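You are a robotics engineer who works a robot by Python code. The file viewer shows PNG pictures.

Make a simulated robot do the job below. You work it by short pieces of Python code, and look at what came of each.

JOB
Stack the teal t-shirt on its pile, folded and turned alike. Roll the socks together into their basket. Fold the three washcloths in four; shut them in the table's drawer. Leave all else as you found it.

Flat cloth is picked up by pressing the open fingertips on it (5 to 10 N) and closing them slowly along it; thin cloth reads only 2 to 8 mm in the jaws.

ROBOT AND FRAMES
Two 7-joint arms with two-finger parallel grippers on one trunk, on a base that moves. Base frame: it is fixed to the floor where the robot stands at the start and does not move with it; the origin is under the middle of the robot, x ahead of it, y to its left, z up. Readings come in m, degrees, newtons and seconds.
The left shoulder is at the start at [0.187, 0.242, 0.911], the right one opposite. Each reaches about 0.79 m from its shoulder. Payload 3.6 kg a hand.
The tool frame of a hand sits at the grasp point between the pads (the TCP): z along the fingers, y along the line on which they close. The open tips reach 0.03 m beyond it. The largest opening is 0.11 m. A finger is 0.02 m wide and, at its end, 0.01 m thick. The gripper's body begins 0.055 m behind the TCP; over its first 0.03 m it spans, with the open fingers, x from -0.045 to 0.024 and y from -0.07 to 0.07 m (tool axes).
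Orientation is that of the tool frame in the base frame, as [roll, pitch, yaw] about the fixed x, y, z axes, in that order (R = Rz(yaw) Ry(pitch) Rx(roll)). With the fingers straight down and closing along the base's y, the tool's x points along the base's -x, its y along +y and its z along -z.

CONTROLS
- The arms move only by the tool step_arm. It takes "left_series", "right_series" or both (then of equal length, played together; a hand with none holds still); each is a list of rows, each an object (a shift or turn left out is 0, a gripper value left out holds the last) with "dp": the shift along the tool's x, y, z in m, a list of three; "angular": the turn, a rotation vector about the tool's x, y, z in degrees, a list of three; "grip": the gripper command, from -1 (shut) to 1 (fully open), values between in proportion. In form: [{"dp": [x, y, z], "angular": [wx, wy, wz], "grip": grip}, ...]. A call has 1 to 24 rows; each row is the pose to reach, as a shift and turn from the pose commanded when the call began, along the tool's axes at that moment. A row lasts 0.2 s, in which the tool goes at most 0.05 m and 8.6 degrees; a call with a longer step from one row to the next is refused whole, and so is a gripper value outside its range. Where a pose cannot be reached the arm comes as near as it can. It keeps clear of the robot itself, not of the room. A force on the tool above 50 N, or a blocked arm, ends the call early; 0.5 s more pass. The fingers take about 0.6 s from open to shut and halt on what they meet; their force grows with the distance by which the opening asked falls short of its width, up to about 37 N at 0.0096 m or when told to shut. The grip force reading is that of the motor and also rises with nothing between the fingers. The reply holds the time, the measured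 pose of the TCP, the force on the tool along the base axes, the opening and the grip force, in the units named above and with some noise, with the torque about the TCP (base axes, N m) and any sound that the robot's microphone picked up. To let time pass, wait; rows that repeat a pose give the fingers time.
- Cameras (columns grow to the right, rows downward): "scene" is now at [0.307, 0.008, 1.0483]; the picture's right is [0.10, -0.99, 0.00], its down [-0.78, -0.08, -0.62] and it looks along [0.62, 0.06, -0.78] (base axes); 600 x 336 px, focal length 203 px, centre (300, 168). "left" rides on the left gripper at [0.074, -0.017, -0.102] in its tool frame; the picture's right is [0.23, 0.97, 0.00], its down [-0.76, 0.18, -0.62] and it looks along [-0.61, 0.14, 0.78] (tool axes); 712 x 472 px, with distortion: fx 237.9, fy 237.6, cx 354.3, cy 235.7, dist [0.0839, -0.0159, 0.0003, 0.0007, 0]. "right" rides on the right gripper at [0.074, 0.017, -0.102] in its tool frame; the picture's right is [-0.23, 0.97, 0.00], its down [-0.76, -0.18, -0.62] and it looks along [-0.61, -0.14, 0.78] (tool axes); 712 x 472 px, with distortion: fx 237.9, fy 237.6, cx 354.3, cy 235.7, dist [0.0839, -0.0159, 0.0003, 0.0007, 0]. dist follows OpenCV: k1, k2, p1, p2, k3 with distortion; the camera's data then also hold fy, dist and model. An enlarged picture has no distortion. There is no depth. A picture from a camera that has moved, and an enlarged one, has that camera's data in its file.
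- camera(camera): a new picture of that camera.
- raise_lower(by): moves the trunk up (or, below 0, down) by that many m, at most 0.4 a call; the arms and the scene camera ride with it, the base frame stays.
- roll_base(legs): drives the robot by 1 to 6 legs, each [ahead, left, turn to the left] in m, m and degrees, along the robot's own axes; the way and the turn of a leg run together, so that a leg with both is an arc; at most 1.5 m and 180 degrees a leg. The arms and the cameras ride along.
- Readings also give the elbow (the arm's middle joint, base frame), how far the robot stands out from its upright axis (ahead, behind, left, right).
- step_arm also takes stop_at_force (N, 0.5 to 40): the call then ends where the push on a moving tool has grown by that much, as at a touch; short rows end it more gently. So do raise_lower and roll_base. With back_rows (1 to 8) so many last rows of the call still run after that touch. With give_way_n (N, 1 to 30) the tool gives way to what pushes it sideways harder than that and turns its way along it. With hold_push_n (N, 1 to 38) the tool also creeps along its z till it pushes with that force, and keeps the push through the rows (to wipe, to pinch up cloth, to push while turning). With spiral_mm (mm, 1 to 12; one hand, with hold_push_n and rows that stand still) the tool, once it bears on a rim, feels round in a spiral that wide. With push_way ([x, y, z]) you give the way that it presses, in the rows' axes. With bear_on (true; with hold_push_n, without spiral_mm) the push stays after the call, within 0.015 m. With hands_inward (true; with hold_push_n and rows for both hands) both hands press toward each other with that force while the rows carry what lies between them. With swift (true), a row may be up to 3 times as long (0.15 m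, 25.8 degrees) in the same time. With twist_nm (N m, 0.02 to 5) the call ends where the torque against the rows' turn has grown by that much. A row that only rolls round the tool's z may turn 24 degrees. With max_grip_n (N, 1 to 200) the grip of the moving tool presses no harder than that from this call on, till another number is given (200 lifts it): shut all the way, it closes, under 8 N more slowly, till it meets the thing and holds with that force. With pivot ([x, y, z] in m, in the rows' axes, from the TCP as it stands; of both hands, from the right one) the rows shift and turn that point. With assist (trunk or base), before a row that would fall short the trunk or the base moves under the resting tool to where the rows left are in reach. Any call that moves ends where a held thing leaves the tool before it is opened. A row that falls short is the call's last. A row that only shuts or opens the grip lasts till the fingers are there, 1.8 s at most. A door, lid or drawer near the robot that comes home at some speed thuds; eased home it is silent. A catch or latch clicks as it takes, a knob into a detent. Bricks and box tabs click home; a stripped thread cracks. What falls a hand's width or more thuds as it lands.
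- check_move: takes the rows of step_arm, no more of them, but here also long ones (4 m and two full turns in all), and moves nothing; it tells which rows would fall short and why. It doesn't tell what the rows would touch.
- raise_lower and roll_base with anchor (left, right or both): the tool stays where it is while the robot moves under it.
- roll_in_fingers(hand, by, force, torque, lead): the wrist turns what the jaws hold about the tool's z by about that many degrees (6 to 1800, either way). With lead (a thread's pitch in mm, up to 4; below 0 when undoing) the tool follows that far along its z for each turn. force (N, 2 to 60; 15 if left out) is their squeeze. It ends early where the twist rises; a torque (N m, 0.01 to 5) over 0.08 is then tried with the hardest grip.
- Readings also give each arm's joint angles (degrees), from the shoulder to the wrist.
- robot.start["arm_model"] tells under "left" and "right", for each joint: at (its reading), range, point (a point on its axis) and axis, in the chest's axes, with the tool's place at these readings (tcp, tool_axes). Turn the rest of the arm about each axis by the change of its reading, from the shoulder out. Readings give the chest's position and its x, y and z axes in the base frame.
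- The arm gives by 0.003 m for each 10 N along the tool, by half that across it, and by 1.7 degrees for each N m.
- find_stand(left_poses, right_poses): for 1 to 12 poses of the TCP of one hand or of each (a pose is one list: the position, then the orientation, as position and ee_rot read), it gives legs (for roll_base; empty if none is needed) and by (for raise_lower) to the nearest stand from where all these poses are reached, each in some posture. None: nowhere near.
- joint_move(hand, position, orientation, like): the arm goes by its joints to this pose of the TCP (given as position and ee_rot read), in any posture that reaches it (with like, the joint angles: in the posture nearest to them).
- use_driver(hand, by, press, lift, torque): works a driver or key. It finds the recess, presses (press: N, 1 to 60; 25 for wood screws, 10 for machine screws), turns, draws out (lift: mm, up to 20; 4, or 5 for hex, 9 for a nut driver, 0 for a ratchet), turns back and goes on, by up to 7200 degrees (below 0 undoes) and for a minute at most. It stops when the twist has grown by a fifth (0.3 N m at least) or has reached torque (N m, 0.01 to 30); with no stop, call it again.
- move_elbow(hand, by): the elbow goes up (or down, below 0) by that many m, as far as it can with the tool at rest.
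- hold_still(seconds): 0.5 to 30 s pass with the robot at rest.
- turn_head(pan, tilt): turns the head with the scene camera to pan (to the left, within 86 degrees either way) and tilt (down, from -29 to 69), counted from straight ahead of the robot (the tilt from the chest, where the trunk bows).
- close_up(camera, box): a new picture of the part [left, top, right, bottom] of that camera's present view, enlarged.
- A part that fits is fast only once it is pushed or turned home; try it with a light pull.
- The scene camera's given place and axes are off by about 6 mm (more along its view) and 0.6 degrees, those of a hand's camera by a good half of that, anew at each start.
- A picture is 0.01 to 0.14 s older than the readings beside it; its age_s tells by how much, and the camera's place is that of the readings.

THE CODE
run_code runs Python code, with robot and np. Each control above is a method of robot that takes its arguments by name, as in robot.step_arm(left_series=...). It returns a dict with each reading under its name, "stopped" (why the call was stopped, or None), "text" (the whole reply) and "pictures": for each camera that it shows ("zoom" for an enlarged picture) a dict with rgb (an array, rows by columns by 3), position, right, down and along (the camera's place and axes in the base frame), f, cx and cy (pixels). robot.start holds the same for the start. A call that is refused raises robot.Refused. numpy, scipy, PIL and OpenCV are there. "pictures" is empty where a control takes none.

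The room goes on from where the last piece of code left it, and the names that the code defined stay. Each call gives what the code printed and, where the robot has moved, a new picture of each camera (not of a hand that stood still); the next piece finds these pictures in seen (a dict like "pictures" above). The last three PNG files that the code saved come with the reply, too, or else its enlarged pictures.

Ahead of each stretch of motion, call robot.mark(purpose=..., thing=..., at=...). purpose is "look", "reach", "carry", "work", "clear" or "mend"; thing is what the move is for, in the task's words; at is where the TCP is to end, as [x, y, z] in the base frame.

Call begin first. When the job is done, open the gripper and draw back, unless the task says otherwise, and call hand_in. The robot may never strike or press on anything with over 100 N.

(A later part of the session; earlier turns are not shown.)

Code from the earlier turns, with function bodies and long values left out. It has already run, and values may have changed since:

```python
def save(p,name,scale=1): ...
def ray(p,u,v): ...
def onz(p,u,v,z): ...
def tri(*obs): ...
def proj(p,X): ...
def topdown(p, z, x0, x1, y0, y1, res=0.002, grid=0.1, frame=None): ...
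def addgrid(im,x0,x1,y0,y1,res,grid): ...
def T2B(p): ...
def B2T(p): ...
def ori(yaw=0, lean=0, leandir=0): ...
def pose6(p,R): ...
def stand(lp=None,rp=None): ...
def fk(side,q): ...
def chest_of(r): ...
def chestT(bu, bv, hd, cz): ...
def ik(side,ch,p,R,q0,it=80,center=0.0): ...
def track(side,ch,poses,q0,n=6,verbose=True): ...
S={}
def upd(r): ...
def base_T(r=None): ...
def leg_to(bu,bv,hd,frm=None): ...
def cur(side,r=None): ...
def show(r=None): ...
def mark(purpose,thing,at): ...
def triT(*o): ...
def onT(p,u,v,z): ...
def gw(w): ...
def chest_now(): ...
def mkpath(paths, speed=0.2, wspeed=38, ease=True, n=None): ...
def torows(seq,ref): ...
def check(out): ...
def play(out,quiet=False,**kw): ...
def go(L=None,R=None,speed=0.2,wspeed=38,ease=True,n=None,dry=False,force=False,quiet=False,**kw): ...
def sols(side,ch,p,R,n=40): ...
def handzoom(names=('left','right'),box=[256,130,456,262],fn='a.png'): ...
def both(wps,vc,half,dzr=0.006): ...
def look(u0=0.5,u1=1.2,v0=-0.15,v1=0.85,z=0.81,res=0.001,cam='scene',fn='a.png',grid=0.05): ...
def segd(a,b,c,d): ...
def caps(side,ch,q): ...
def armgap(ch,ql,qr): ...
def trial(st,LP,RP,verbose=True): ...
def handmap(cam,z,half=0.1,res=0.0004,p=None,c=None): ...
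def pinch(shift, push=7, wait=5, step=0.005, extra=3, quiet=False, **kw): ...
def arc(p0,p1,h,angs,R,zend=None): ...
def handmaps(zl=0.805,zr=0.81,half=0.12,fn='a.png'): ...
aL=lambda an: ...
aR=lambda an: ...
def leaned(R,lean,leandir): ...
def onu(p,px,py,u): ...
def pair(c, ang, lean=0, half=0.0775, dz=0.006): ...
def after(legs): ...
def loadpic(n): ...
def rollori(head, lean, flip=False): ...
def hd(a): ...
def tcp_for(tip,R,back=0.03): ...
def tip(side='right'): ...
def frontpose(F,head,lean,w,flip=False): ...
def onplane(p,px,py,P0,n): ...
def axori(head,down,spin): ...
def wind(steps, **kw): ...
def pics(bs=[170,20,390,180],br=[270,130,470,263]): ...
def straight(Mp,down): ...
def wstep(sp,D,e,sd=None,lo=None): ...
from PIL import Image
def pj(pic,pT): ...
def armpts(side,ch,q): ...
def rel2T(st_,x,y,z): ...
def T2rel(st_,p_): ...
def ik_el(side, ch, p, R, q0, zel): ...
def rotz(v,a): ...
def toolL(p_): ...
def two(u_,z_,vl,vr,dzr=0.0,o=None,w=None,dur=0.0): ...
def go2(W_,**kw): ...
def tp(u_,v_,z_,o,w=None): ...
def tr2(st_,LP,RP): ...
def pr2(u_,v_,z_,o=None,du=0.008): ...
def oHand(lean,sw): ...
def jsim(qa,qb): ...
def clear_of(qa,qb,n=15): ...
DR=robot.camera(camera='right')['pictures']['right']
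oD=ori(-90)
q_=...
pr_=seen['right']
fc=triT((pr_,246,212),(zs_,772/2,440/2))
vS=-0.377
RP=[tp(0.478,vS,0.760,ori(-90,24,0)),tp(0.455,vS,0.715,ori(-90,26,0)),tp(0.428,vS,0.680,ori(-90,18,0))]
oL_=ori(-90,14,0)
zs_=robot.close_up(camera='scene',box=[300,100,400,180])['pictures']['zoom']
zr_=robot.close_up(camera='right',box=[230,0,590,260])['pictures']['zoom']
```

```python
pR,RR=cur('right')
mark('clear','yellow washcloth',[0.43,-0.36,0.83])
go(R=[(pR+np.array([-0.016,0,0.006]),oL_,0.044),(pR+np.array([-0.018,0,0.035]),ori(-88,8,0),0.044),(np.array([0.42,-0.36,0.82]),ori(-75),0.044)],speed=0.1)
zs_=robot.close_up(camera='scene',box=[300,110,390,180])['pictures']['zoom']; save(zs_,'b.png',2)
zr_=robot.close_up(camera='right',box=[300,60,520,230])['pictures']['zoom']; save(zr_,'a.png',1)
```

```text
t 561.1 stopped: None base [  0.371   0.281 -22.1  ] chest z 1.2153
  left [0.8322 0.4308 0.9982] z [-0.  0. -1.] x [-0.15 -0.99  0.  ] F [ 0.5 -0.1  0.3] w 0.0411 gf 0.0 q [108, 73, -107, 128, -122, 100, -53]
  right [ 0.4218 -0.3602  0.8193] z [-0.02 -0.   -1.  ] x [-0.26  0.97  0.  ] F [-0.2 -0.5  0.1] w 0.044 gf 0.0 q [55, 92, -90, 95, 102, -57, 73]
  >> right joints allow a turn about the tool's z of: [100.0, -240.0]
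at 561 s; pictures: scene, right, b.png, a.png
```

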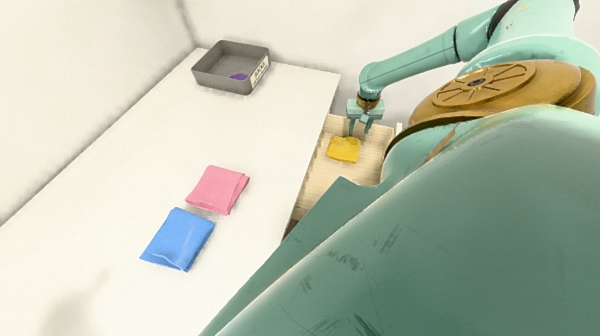

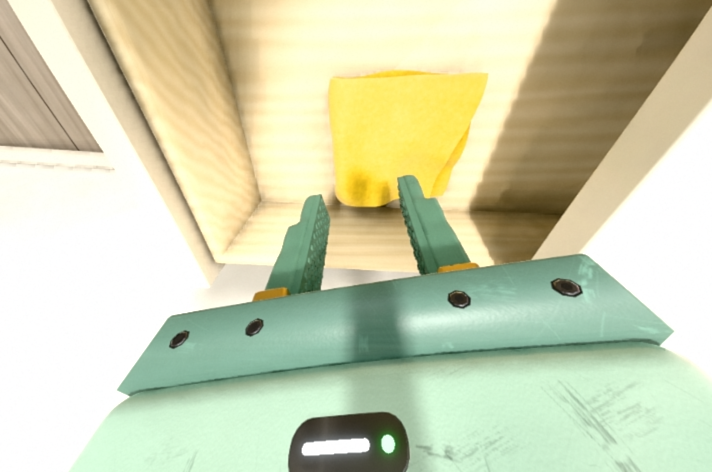

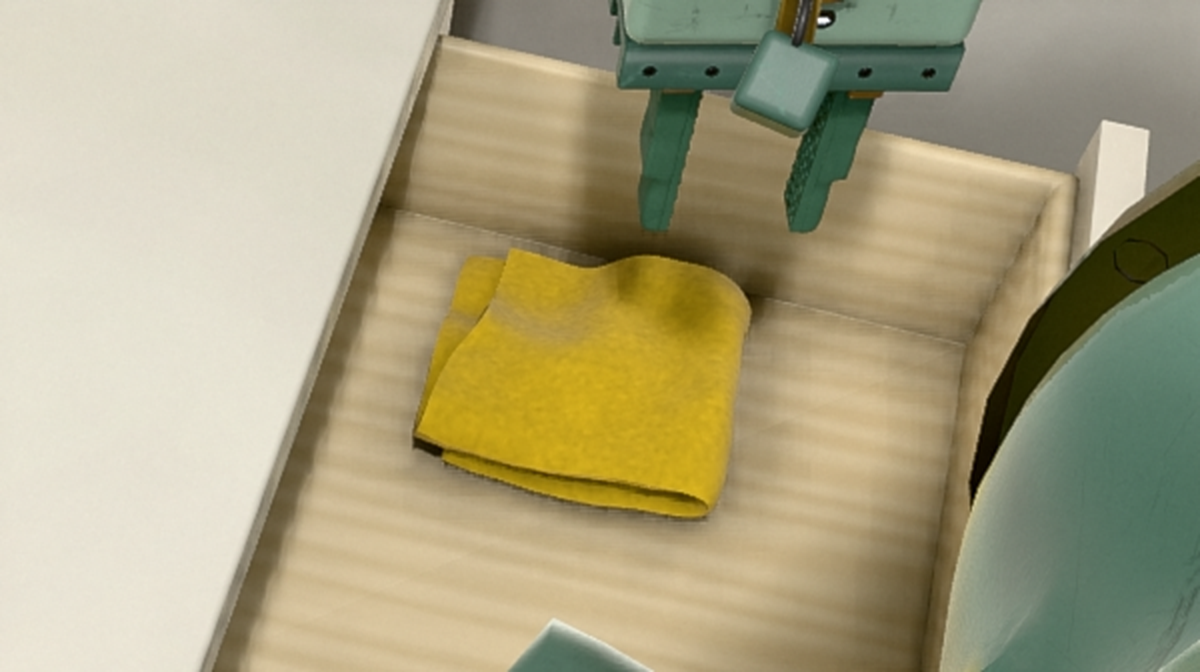

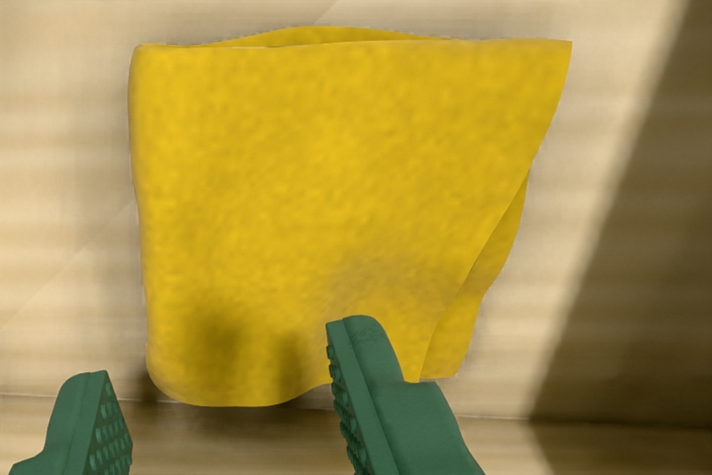

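```python
zs_=robot.close_up(camera='scene',box=[318,130,368,168])['pictures']['zoom']; save(zs_,'b.png',2)
zr_=robot.close_up(camera='right',box=[410,110,500,215])['pictures']['zoom']; save(zr_,'a.png',1)
im=handmap('right',0.668,half=0.13,res=0.0003,c=np.array([0.43,-0.36,0.668]))
(Image.fromarray(im) if isinstance(im,np.ndarray) else im).save('c.png')
```

```text
at 561 s; pictures: b.png, a.png, c.png
```

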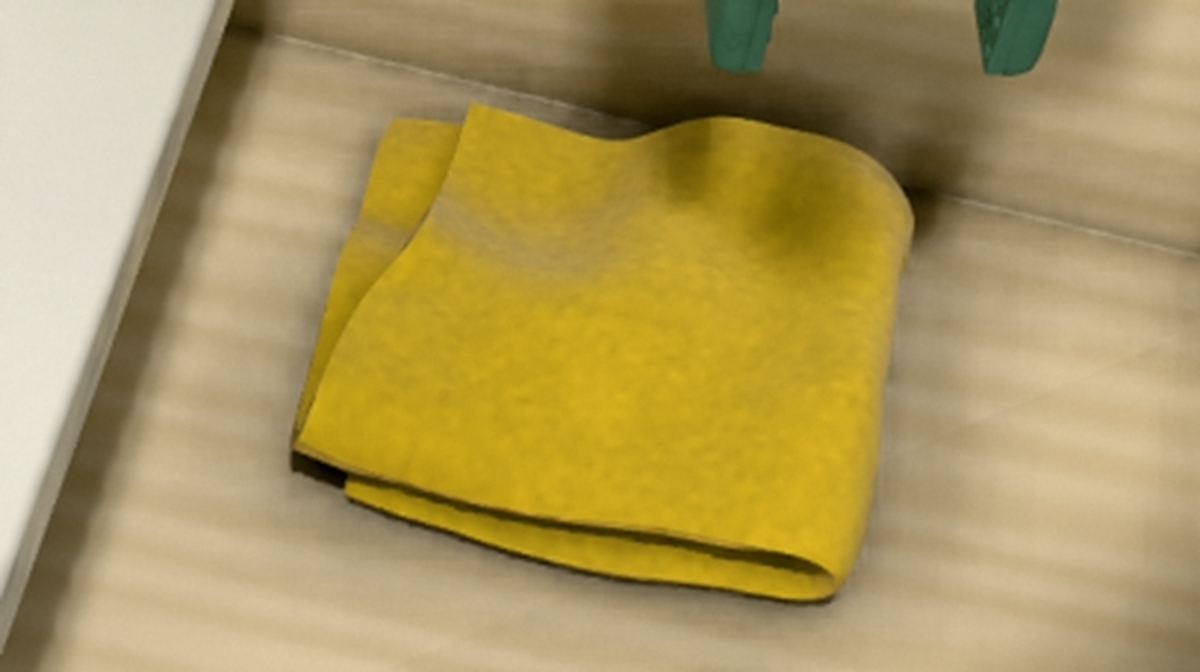

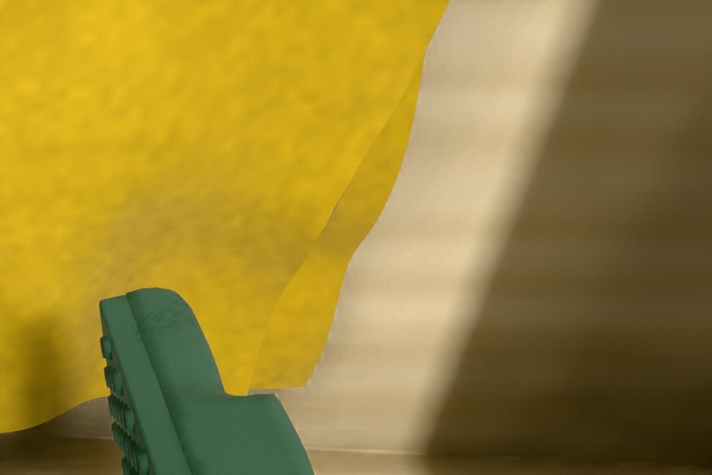

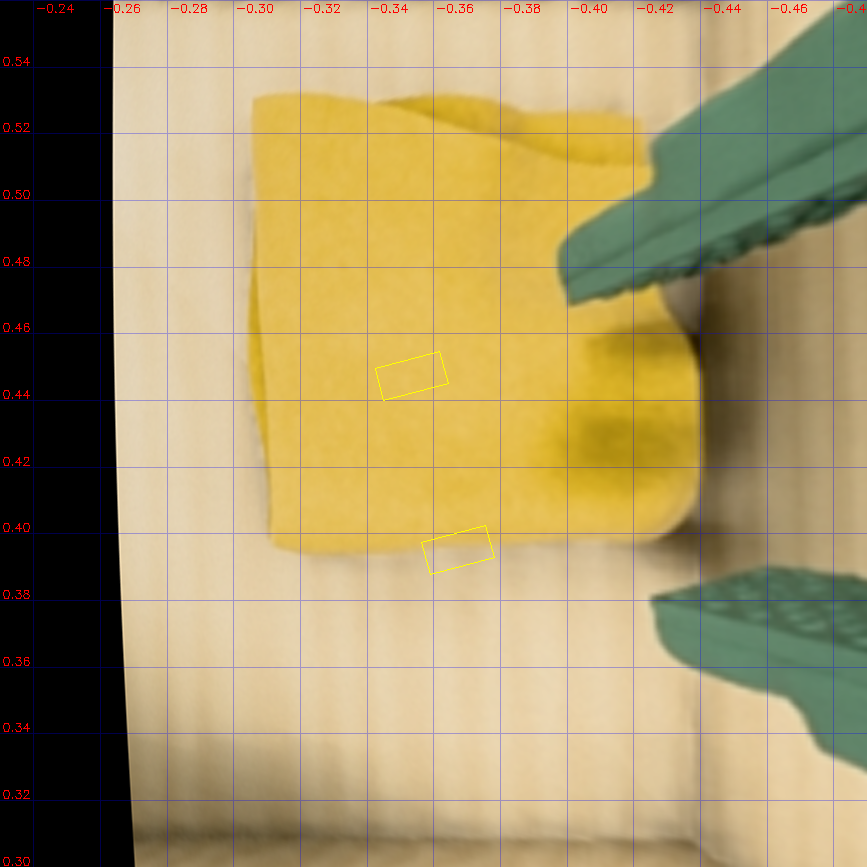

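```python
oS=ori(0,14,90); hvP=np.array([0.768,-0.056,0.90])
RP=[(np.array([0.49,-0.31,0.895]),ori(-55),0.042),(np.array([0.66,-0.17,0.92]),ori(-20,6,70),0.041),(hvP,oS,0.041)]
mark('reach','pink washcloth',hvP)
go(R=RP,speed=0.22)
im=handmap('right',0.822,half=0.12,res=0.0003)
(Image.fromarray(im) if isinstance(im,np.ndarray) else im).save('a.png')
```

```text
t 564.3 stopped: None base [  0.371   0.281 -22.1  ] chest z 1.2154
  left [0.8323 0.4308 0.9982] z [-0.  0. -1.] x [-0.15 -0.99  0.  ] F [ 0.3 -0.   0.3] w 0.0411 gf 0.0 q [107, 73, -107, 128, -122, 100, -53]
  right [ 0.7669 -0.0542  0.9007] z [-0.    0.24 -0.97] x [-1.   -0.01  0.  ] F [-0.2 -0.5  0.2] w 0.041 gf 0.0 q [73, 37, -78, 90, 112, -97, 57]
  >> right joints allow a turn about the tool's z of: [120.0, -240.0]
at 564 s; pictures: scene, right, a.png
```

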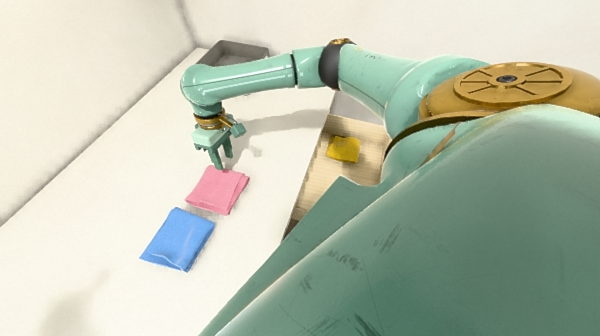

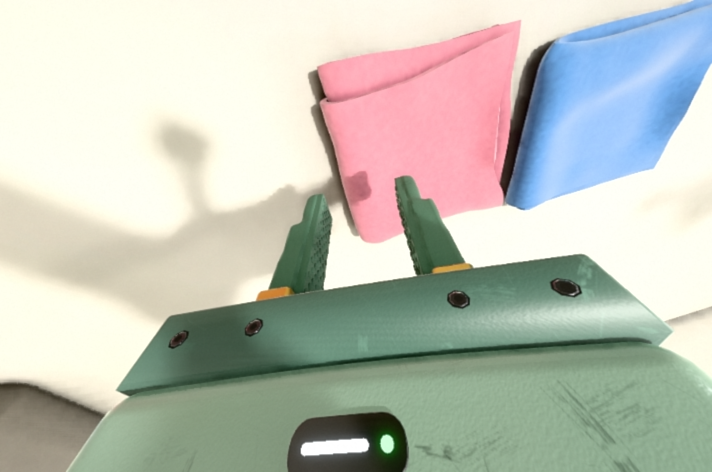

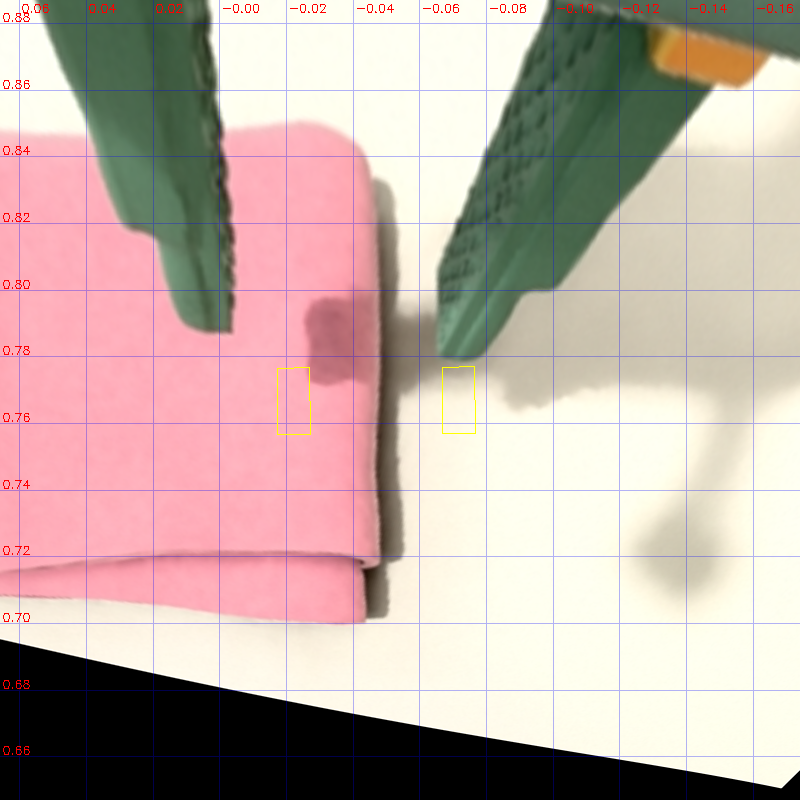

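```python
pP=np.array([0.772,-0.0445,0.856])
mark('reach','pink washcloth',pP)
go(R=[(pP,oS,0.041)],speed=0.1,quiet=True)
pinch({'right':hd(90)*0.014},push=6)
handzoom(names=('right',),box=[230,50,530,262],fn='a.png')
```

```text
t 568.7 stopped: None base [  0.371   0.281 -22.1  ] chest z 1.2155
  left [0.8321 0.431  0.9982] z [-0.  0. -1.] x [-0.15 -0.99  0.  ] F [ 0.4 -0.2  0.1] w 0.0411 gf 0.0 q [107, 73, -107, 128, -122, 100, -53]
  right [ 0.7723 -0.0284  0.8481] z [ 0.01  0.24 -0.97] x [-1.    0.   -0.01] F [ 0.1 -2.1  6.2] w 0.0087 gf 35.8 q [67, 32, -79, 86, 104, -91, 55]
  >> right joints allow a turn about the tool's z of: [120.0, -230.0]
at 569 s; pictures: scene, right, a.png
```

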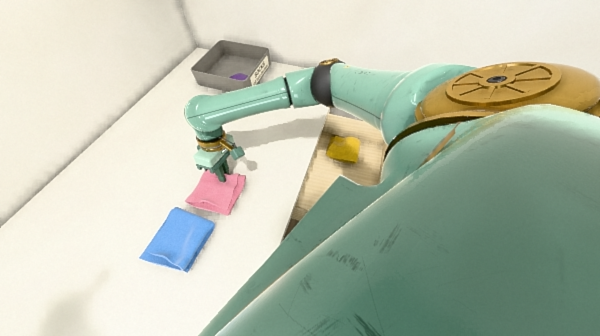

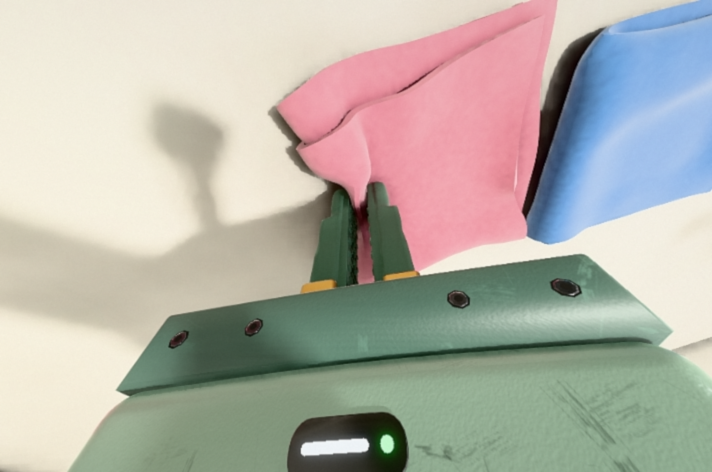

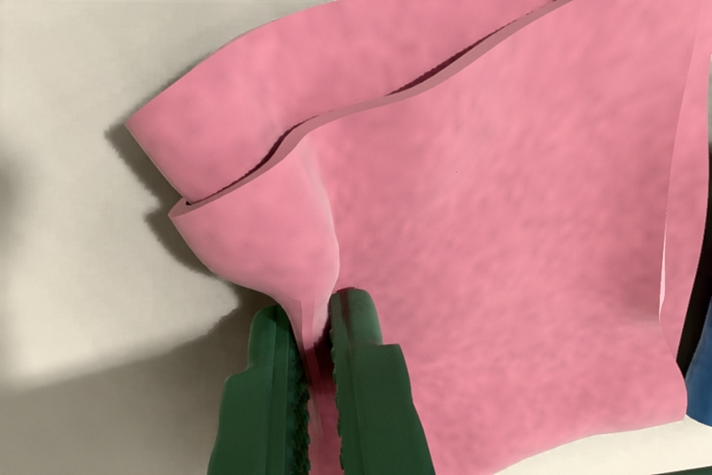

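```python
vS=-0.237
RP=[(np.array([0.772,-0.02,0.895]),ori(0,10,90),None),(np.array([0.75,-0.03,0.965]),ori(-5,3,90),None),(np.array([0.62,-0.17,0.972]),ori(-45),None),(np.array([0.48,-0.245,0.945]),ori(-86),None),(np.array([0.465,vS,0.825]),oD,None)]
q_=np.array(S['r']['right_joint angles'])
for p_,o_,_ in RP:
    q_,e_=track('right',chest_now(),[(p_,o_)],q_,n=10,verbose=False); print(p_.round(3),round(e_,3),q_.round(),armpts('right',chest_now(),q_)[3].round(2))
mark('carry','pink washcloth',[0.40,vS,0.697])
go(R=RP,speed=0.17,wspeed=36)
zs_=robot.close_up(camera='scene',box=[290,80,410,210])['pictures']['zoom']; save(zs_,'b.png',2)
```

```text
[ 0.772 -0.02   0.895] 0.0 [ 72.  32. -78.  91. 108. -99.  65.] [ 0.52 -0.2   1.1 ]
[ 0.75  -0.03   0.965] 0.0 [  88.   36.  -88.  102.  116. -104.   81.] [ 0.52 -0.22  1.17]
[ 0.62  -0.17   0.972] 0.0 [  86.   70.  -87.  120.  115. -103.  106.] [ 0.35 -0.28  1.19]
[ 0.48  -0.245  0.945] 0.0 [ 56.  99. -70. 127. 106. -83. 118.] [ 0.21 -0.26  1.24]
[ 0.465 -0.237  0.825] 0.0 [ 30.  90. -65. 119.  84. -63. 122.] [ 0.24 -0.27  1.19]
t 573.2 stopped: None base [  0.371   0.281 -22.1  ] chest z 1.2155
  left [0.8322 0.4307 0.9983] z [ 0. -0. -1.] x [-0.15 -0.99 -0.  ] F [ 0.4 -0.1  0. ] w 0.0411 gf 0.2 q [108, 73, -107, 128, -122, 100, -53]
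  right [ 0.4641 -0.2371  0.823 ] z [-0. -0. -1.] x [-0.01  1.    0.  ] F [ 0.  -0.4 -0.1] w 0.0082 gf 33.4 q [67, 90, -102, 119, 83, -63, 121]
  >> right joints allow a turn about the tool's z of: [50.0, -290.0]
at 573 s; pictures: scene, right, b.png
```

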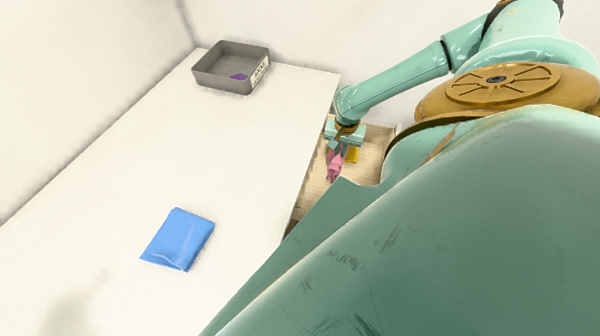

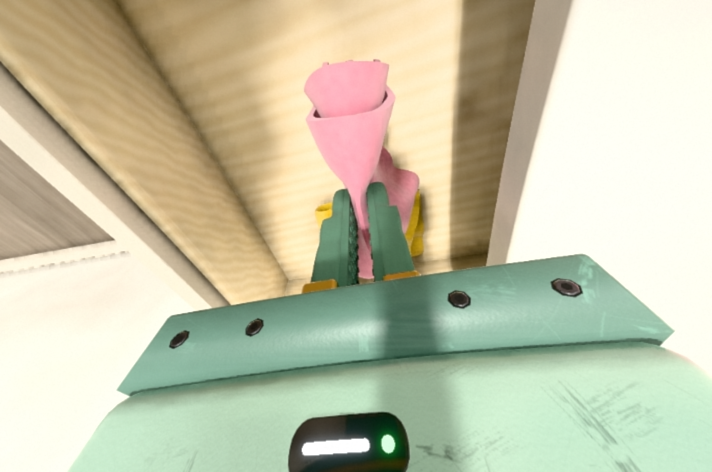

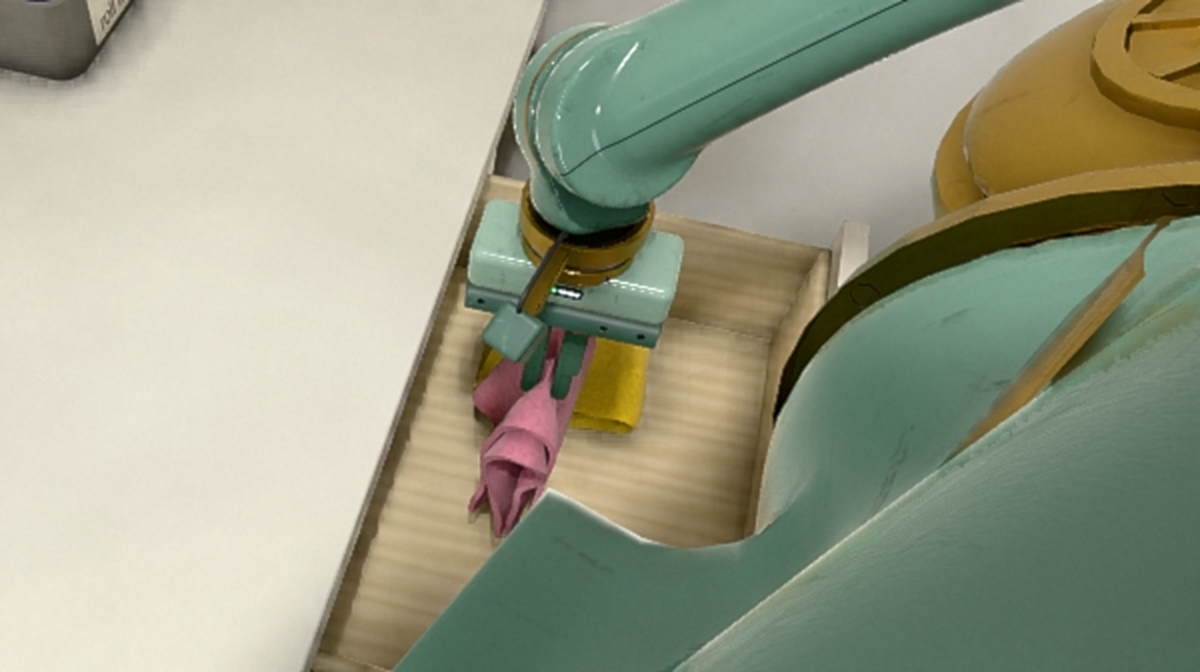

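```python
RP=[tp(0.492,vS,0.795,ori(-90,24,0)),tp(0.476,vS,0.757,ori(-90,30,0)),tp(0.448,vS,0.713,ori(-90,27,0)),tp(0.420,vS,0.681,ori(-90,18,0)),tp(0.408,vS,0.669,oL_)]
go(R=RP,speed=0.08)
zs_=robot.close_up(camera='scene',box=[295,125,385,205])['pictures']['zoom']; save(zs_,'b.png',2)
```

```text
rows 14 check: right hand would fall short: row 9, 10, 11 (row 9: joint 3, 7 at its end (1 is at the shoulder); short by 0.017 m and 1.0 degrees; another posture of the arm reaches the last pose; with assist the robot looks for a place from which the rows are in reach)
Traceback (most recent call last):
  File "code197", line 3, in <module>
    go(R=RP,speed=0.08)
    ~~^^^^^^^^^^^^^^^^^
  File "code15", line 56, in go
    if not ok and not force: raise RuntimeError('not in reach')
                             ^^^^^^^^^^^^^^^^^^^^^^^^^^^^^^^^^^
RuntimeError: not in reach
at 574 s; pictures: scene
```

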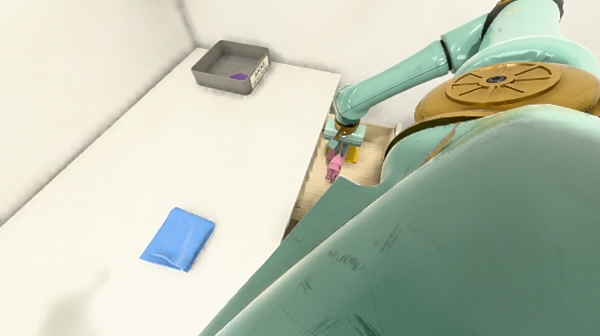

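```python
def laypath(vS,l1,ld,yw=-90):
    return [tp(0.490,vS,0.795,ori(yw,l1*0.85,ld)),tp(0.474,vS,0.757,ori(yw,l1,ld)),tp(0.447,vS,0.713,ori(yw,l1*0.95,ld)),tp(0.420,vS,0.681,ori(yw,min(l1,17),ld)),tp(0.408,vS,0.669,ori(yw,min(l1,14),ld*0.5))]
for l1,ld in ((24,15),(22,0),(18,10),(16,0)):
    RP=laypath(vS,l1,ld); q_=np.array(S['r']['right_joint angles']); print(l1,ld)
    for p_,o_,_ in RP:
        q_,e_=track('right',chest_now(),[(p_,o_)],q_,n=10,verbose=False); print('   ',round(e_,3),q_.round())
    go(R=RP,speed=0.08,dry=True)
```

```text
24 15
    0.0 [ 27.  96. -71. 117.  78. -26. 103.]
    0.0 [ 13.  93. -65. 111.  73. -13.  98.]
    0.0 [  4.  87. -62. 104.  69.  -9.  96.]
    0.0 [ -3.  83. -55. 100.  63. -15. 102.]
    0.0 [-12.  80. -46. 100.  54. -20. 111.]
rows 14 check: every row is in reach
22 0
    0.0 [ 30.  95. -74. 121.  60. -31. 122.]
    0.0 [ 24.  92. -76. 115.  39. -20. 134.]
    0.0 [ -3.  87. -54. 108.  28. -17. 140.]
    0.0 [-25.  80. -32. 103.  44. -21. 118.]
    0.0 [-22.  78. -34. 102.  49. -24. 114.]
rows 13 check: every row is in reach
18 10
    0.0 [ 29.  94. -70. 118.  74. -37. 113.]
    0.0 [ 16.  92. -65. 113.  64. -25. 113.]
    0.0 [  4.  87. -59. 107.  57. -20. 114.]
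    0.0 [ -9.  83. -49. 101.  54. -16. 110.]
    0.0 [-16.  80. -42. 101.  52. -21. 112.]
rows 13 check: every row is in reach
16 0
    0.0 [ 29.  93. -70. 120.  69. -41. 120.]
    0.0 [ 17.  91. -65. 116.  57. -31. 124.]
    0.0 [  2.  86. -56. 109.  49. -26. 124.]
    0.0 [-19.  81. -38. 104.  44. -21. 120.]
    0.0 [-21.  78. -35. 102.  49. -24. 115.]
rows 13 check: every row is in reach
at 574 s; pictures: scene
```

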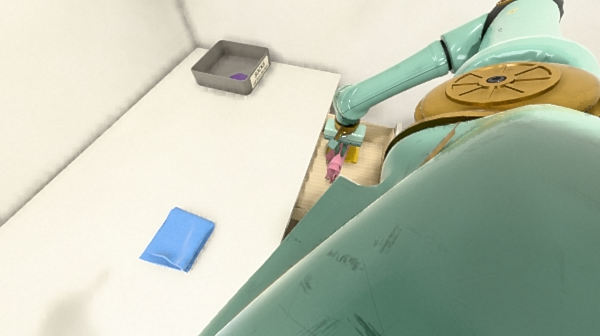

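```python
go(R=laypath(vS,20,6),speed=0.08)
zs_=robot.close_up(camera='scene',box=[295,125,385,205])['pictures']['zoom']; save(zs_,'b.png',2)
```

```text
t 577.3 stopped: None base [  0.371   0.281 -22.1  ] chest z 1.2152
  left [0.8319 0.431  0.9983] z [ 0. -0. -1.] x [-0.15 -0.99 -0.  ] F [ 0.2 -0.2  0.2] w 0.0411 gf 0.1 q [108, 73, -107, 128, -122, 100, -53]
  right [ 0.4011 -0.2362  0.6995] z [ 0.25  0.01 -0.97] x [0.01 1.   0.01] F [-0.6 -0.1  1.4] w 0.008 gf 33.8 q [50, 82, -116, 102, 21, -15, 150]
  >> right joints allow a turn about the tool's z of: [30.0, -350.0]
at 577 s; pictures: scene, right, b.png
```

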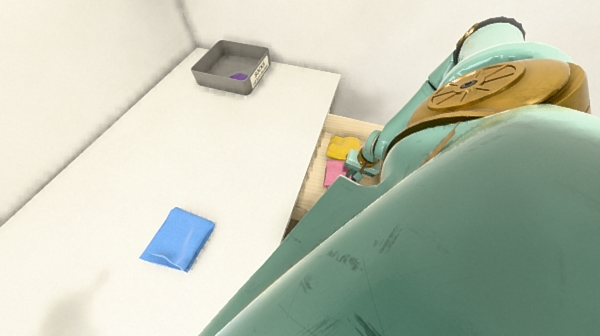

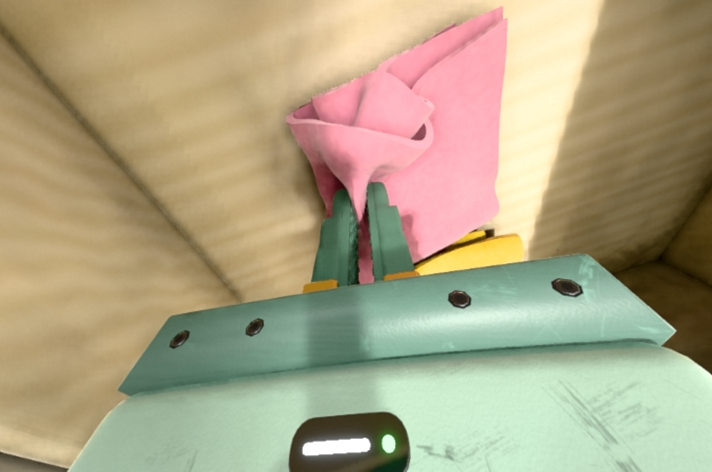

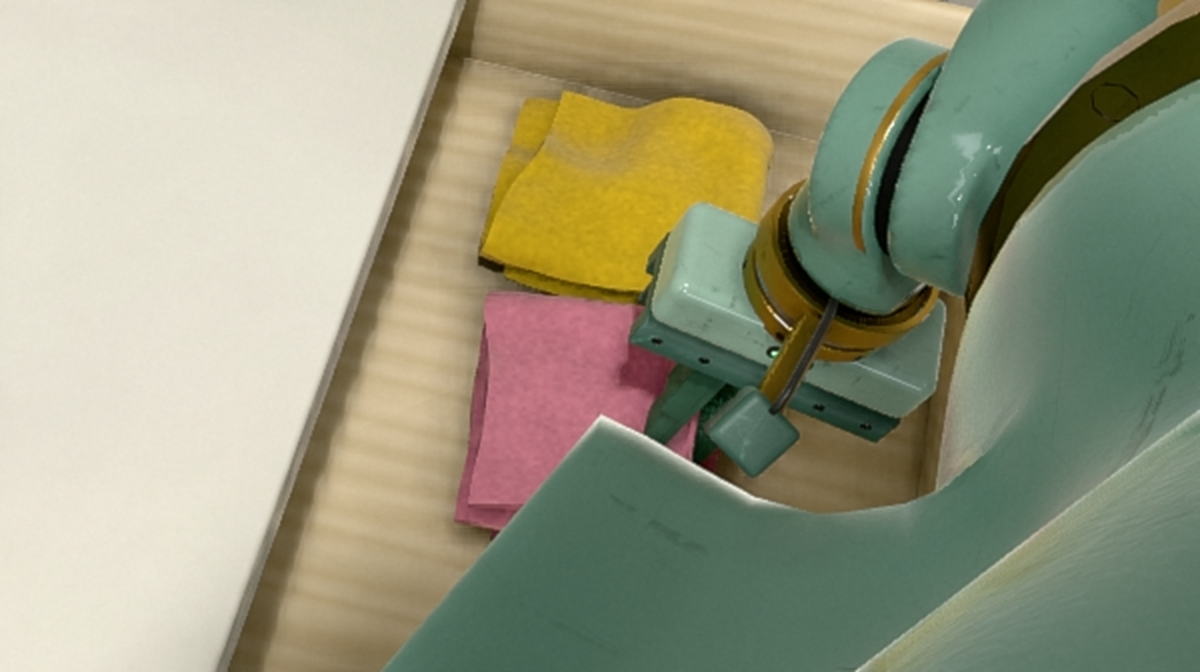

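```python
pR,RR=cur('right')
mark('clear','pink washcloth',[0.42,-0.24,0.82])
go(R=[(pR+np.array([-0.016,0,0.004]),ori(-90,12,6),0.044),(pR+np.array([-0.024,0,0.03]),ori(-88,6,10),0.044),(np.array([0.42,-0.245,0.81]),ori(-75),0.044)],speed=0.1)
zs_=robot.close_up(camera='scene',box=[295,125,385,205])['pictures']['zoom']; save(zs_,'b.png',2)
zr_=robot.close_up(camera='right',box=[280,30,540,230])['pictures']['zoom']; save(zr_,'a.png',2)
```

```text
t 580.2 stopped: None base [  0.371   0.281 -22.1  ] chest z 1.2152
  left [0.8322 0.4309 0.9982] z [-0.  0. -1.] x [-0.15 -0.99  0.  ] F [ 0.3 -0.3  0.2] w 0.0411 gf 0.1 q [108, 73, -107, 128, -122, 100, -53]
  right [ 0.4208 -0.2458  0.8088] z [-0.01 -0.   -1.  ] x [-0.26  0.97  0.  ] F [-0.3 -0.6  0. ] w 0.044 gf 0.0 q [71, 95, -112, 118, 79, -56, 101]
  >> right joints allow a turn about the tool's z of: [70.0, -270.0]
at 580 s; pictures: scene, right, b.png, a.png
```

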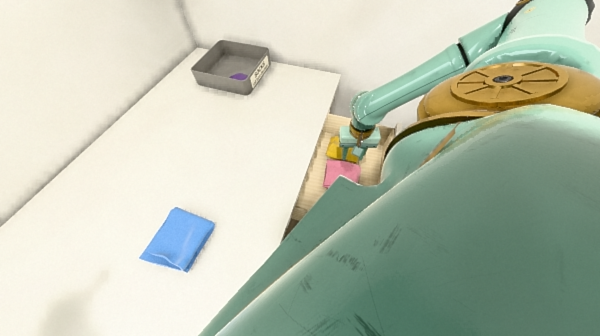

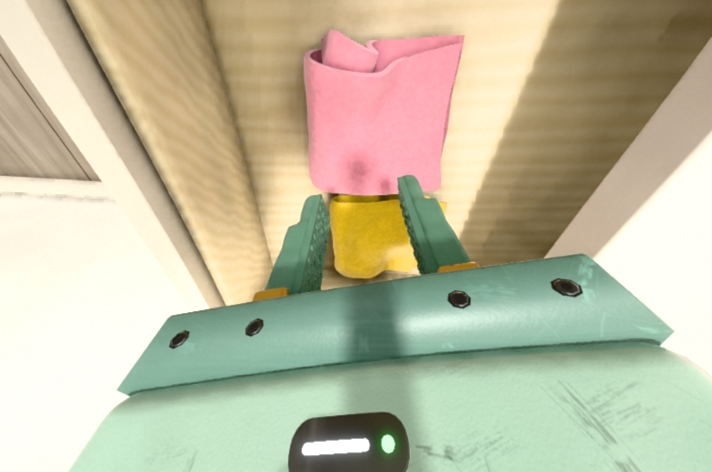

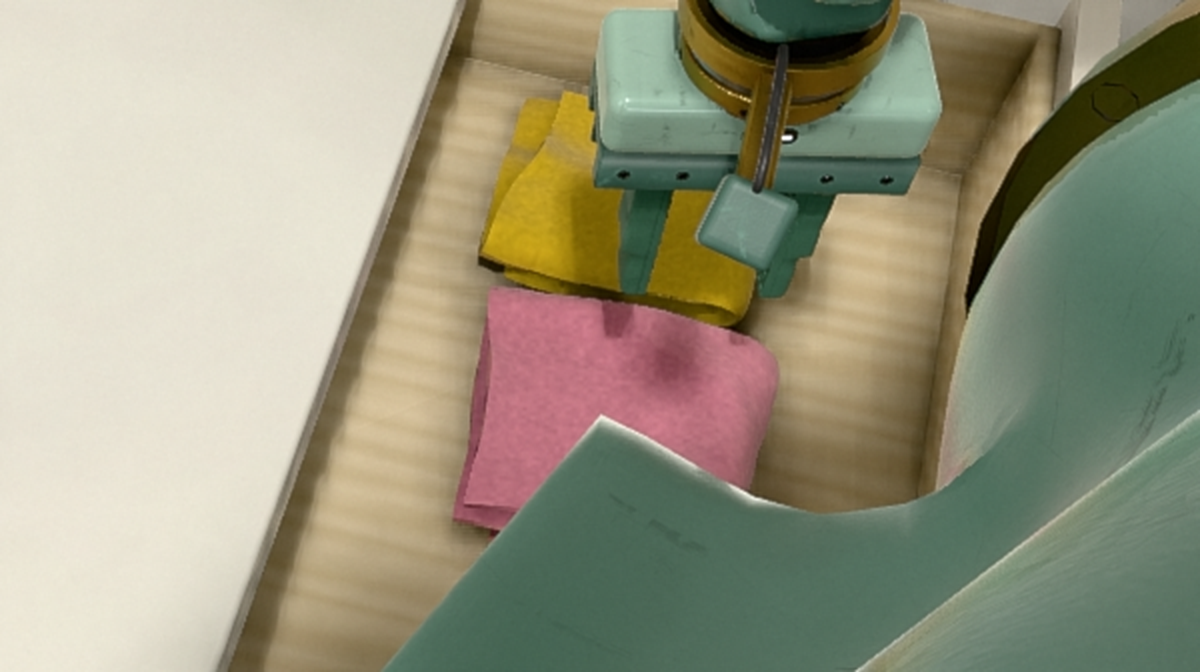

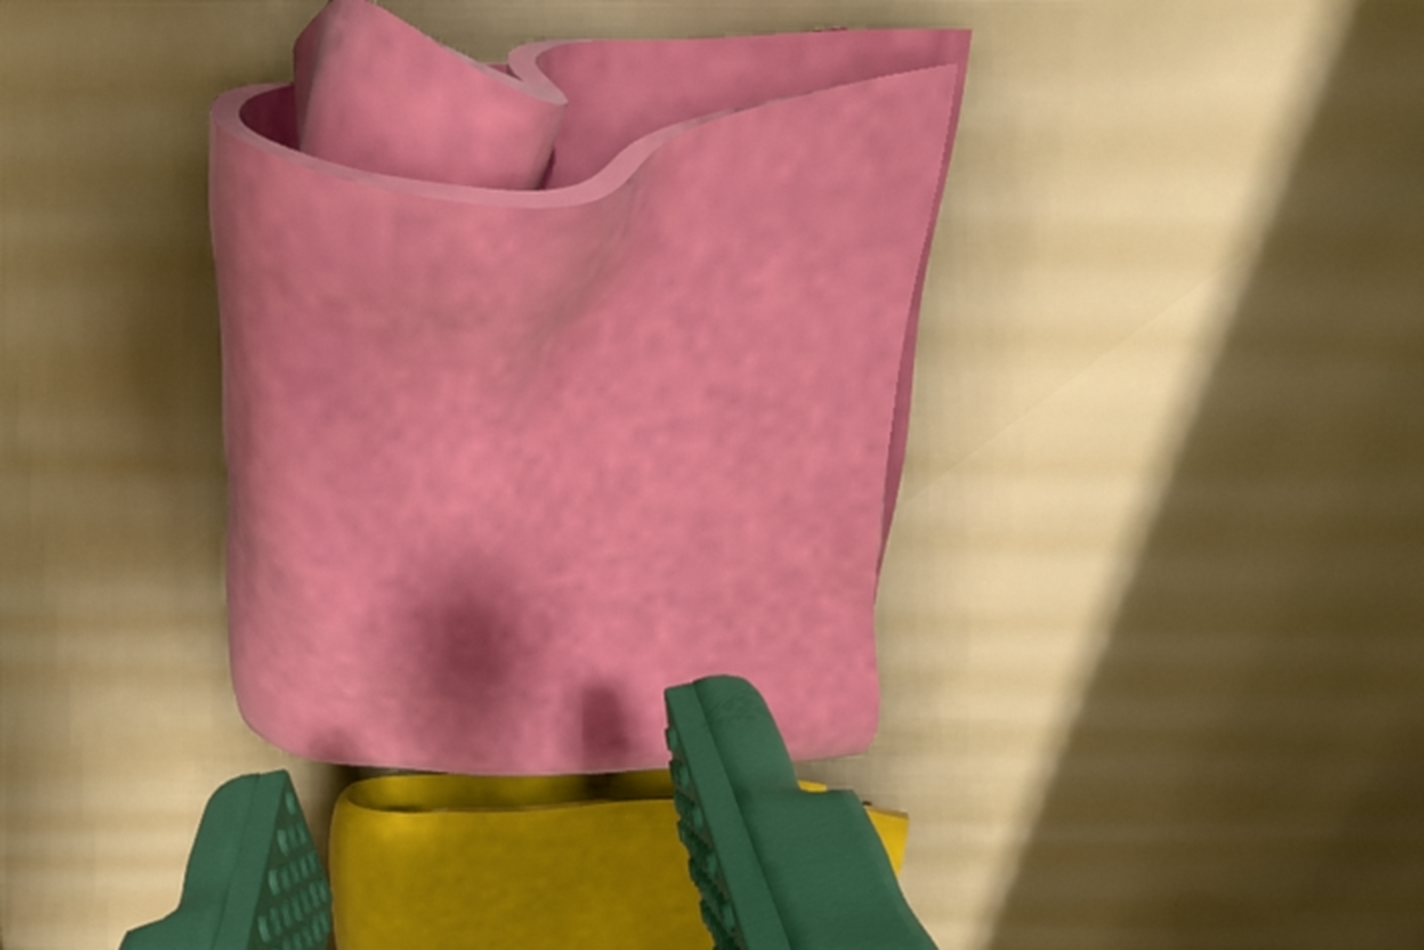

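```python
for z_ in (0.675,0.685,0.695):
    print(z_,'crest',onT(zr_,565/2,100/2,z_),'inner loop',onT(zr_,345/2,2/2,z_),'outer hump',onT(zr_,540/2,200/2,z_),'outer spine',onT(zr_,215/2,110/2,z_))
print('flat',onT(zr_,970/2,30/2,0.664),onT(zr_,560/2,42/2,0.668),onT(zr_,870/2,750/2,0.672),onT(zr_,240/2,700/2,0.672))
zr2_=robot.close_up(camera='right',box=[295,15,405,90])['pictures']['zoom']; save(zr2_,'a.png',2)
```

```text
0.675 crest [ 0.4357 -0.1787  0.675 ] inner loop [ 0.4008 -0.1677  0.675 ] outer hump [ 0.4327 -0.1923  0.675 ] outer spine [ 0.3796 -0.1818  0.675 ]
0.685 crest [ 0.435  -0.1783  0.685 ] inner loop [ 0.4016 -0.1678  0.685 ] outer hump [ 0.4322 -0.1913  0.685 ] outer spine [ 0.3812 -0.1813  0.685 ]
0.695 crest [ 0.4343 -0.178   0.695 ] inner loop [ 0.4023 -0.1679  0.695 ] outer hump [ 0.4316 -0.1904  0.695 ] outer spine [ 0.3829 -0.1808  0.695 ]
flat [ 0.5013 -0.1679  0.664 ] [ 0.4347 -0.1715  0.668 ] [ 0.5145 -0.293   0.672 ] [ 0.3749 -0.2859  0.672 ]
at 580 s; pictures: a.png
```

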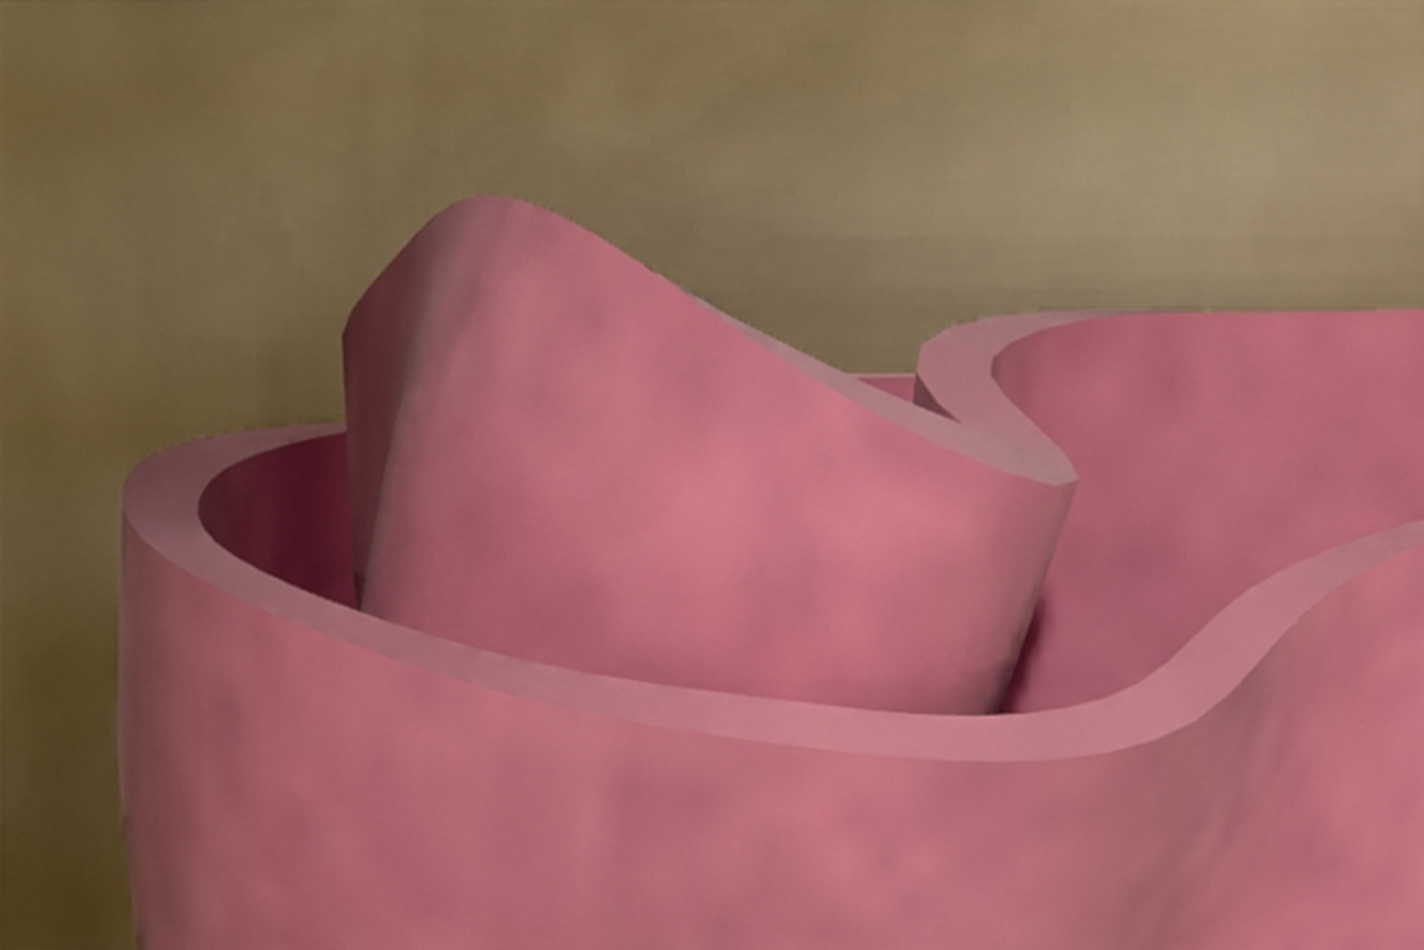

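```python
oZ=ori(-10)
RP=[(np.array([0.465,-0.20,0.76]),ori(-35),0.02),(np.array([0.474,-0.186,0.712]),oZ,0.012)]
mark('mend','pink washcloth',[0.41,-0.186,0.705])
go(R=RP,speed=0.12,quiet=True)
go(R=[(np.array([0.466,-0.186,0.705]),oZ,0.012),(np.array([0.44,-0.186,0.705]),oZ,0.012),(np.array([0.412,-0.186,0.705]),oZ,0.012)],speed=0.05)
zr_=robot.close_up(camera='right',box=[230,60,530,262])['pictures']['zoom']; save(zr_,'a.png',1)
```

```text
t 584.6 stopped: None base [  0.371   0.281 -22.1  ] chest z 1.2152
  left [0.8322 0.4309 0.9982] z [-0.  0. -1.] x [-0.15 -0.99  0.  ] F [ 0.4 -0.2  0.3] w 0.0411 gf 0.0 q [108, 73, -107, 128, -122, 100, -53]
  right [ 0.4118 -0.1863  0.7057] z [ 0.   -0.01 -1.  ] x [-0.98  0.17 -0.  ] F [ 0.1 -0.6  0. ] w 0.0121 gf 0.0 q [54, 77, -116, 111, 50, -43, 62]
  >> right joints allow a turn about the tool's z of: [110.0, -240.0]
at 585 s; pictures: scene, right, a.png
```

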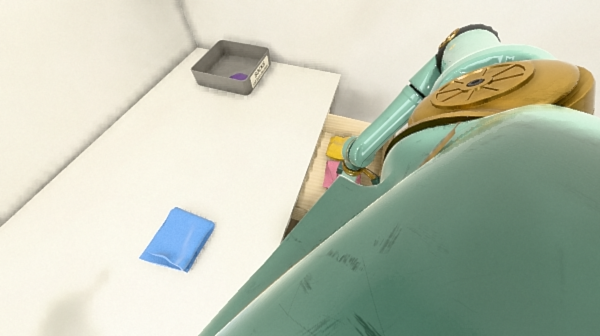

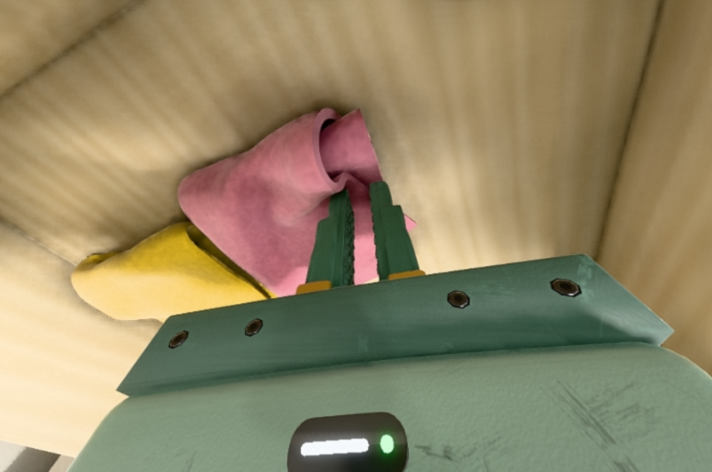

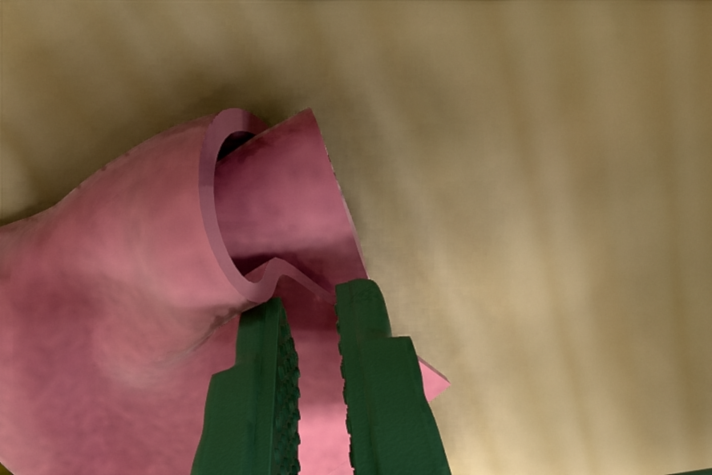

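```python
mark('clear','pink washcloth',[0.45,-0.2,0.82])
go(R=[(np.array([0.411,-0.186,0.74]),oZ,0.016),(np.array([0.45,-0.205,0.82]),ori(-15),0.04)],speed=0.14)
zr_=robot.close_up(camera='right',box=[230,50,450,200])['pictures']['zoom']; save(zr_,'a.png',2)
zs_=robot.close_up(camera='scene',box=[295,125,385,205])['pictures']['zoom']; save(zs_,'b.png',2)
```

```text
t 586.1 stopped: None base [  0.371   0.281 -22.1  ] chest z 1.2152
  left [0.8322 0.4308 0.9982] z [-0.  0. -1.] x [-0.15 -0.99  0.  ] F [ 0.4 -0.2  0.3] w 0.0411 gf 0.1 q [108, 73, -107, 128, -122, 100, -53]
  right [ 0.4494 -0.206   0.8194] z [ 0.    0.01 -1.  ] x [-0.97  0.26 -0.  ] F [-0.2 -0.5  0. ] w 0.0399 gf 0.2 q [65, 91, -105, 125, 77, -62, 53]
  >> right joints allow a turn about the tool's z of: [110.0, -220.0]
at 586 s; pictures: scene, right, a.png, b.png
```

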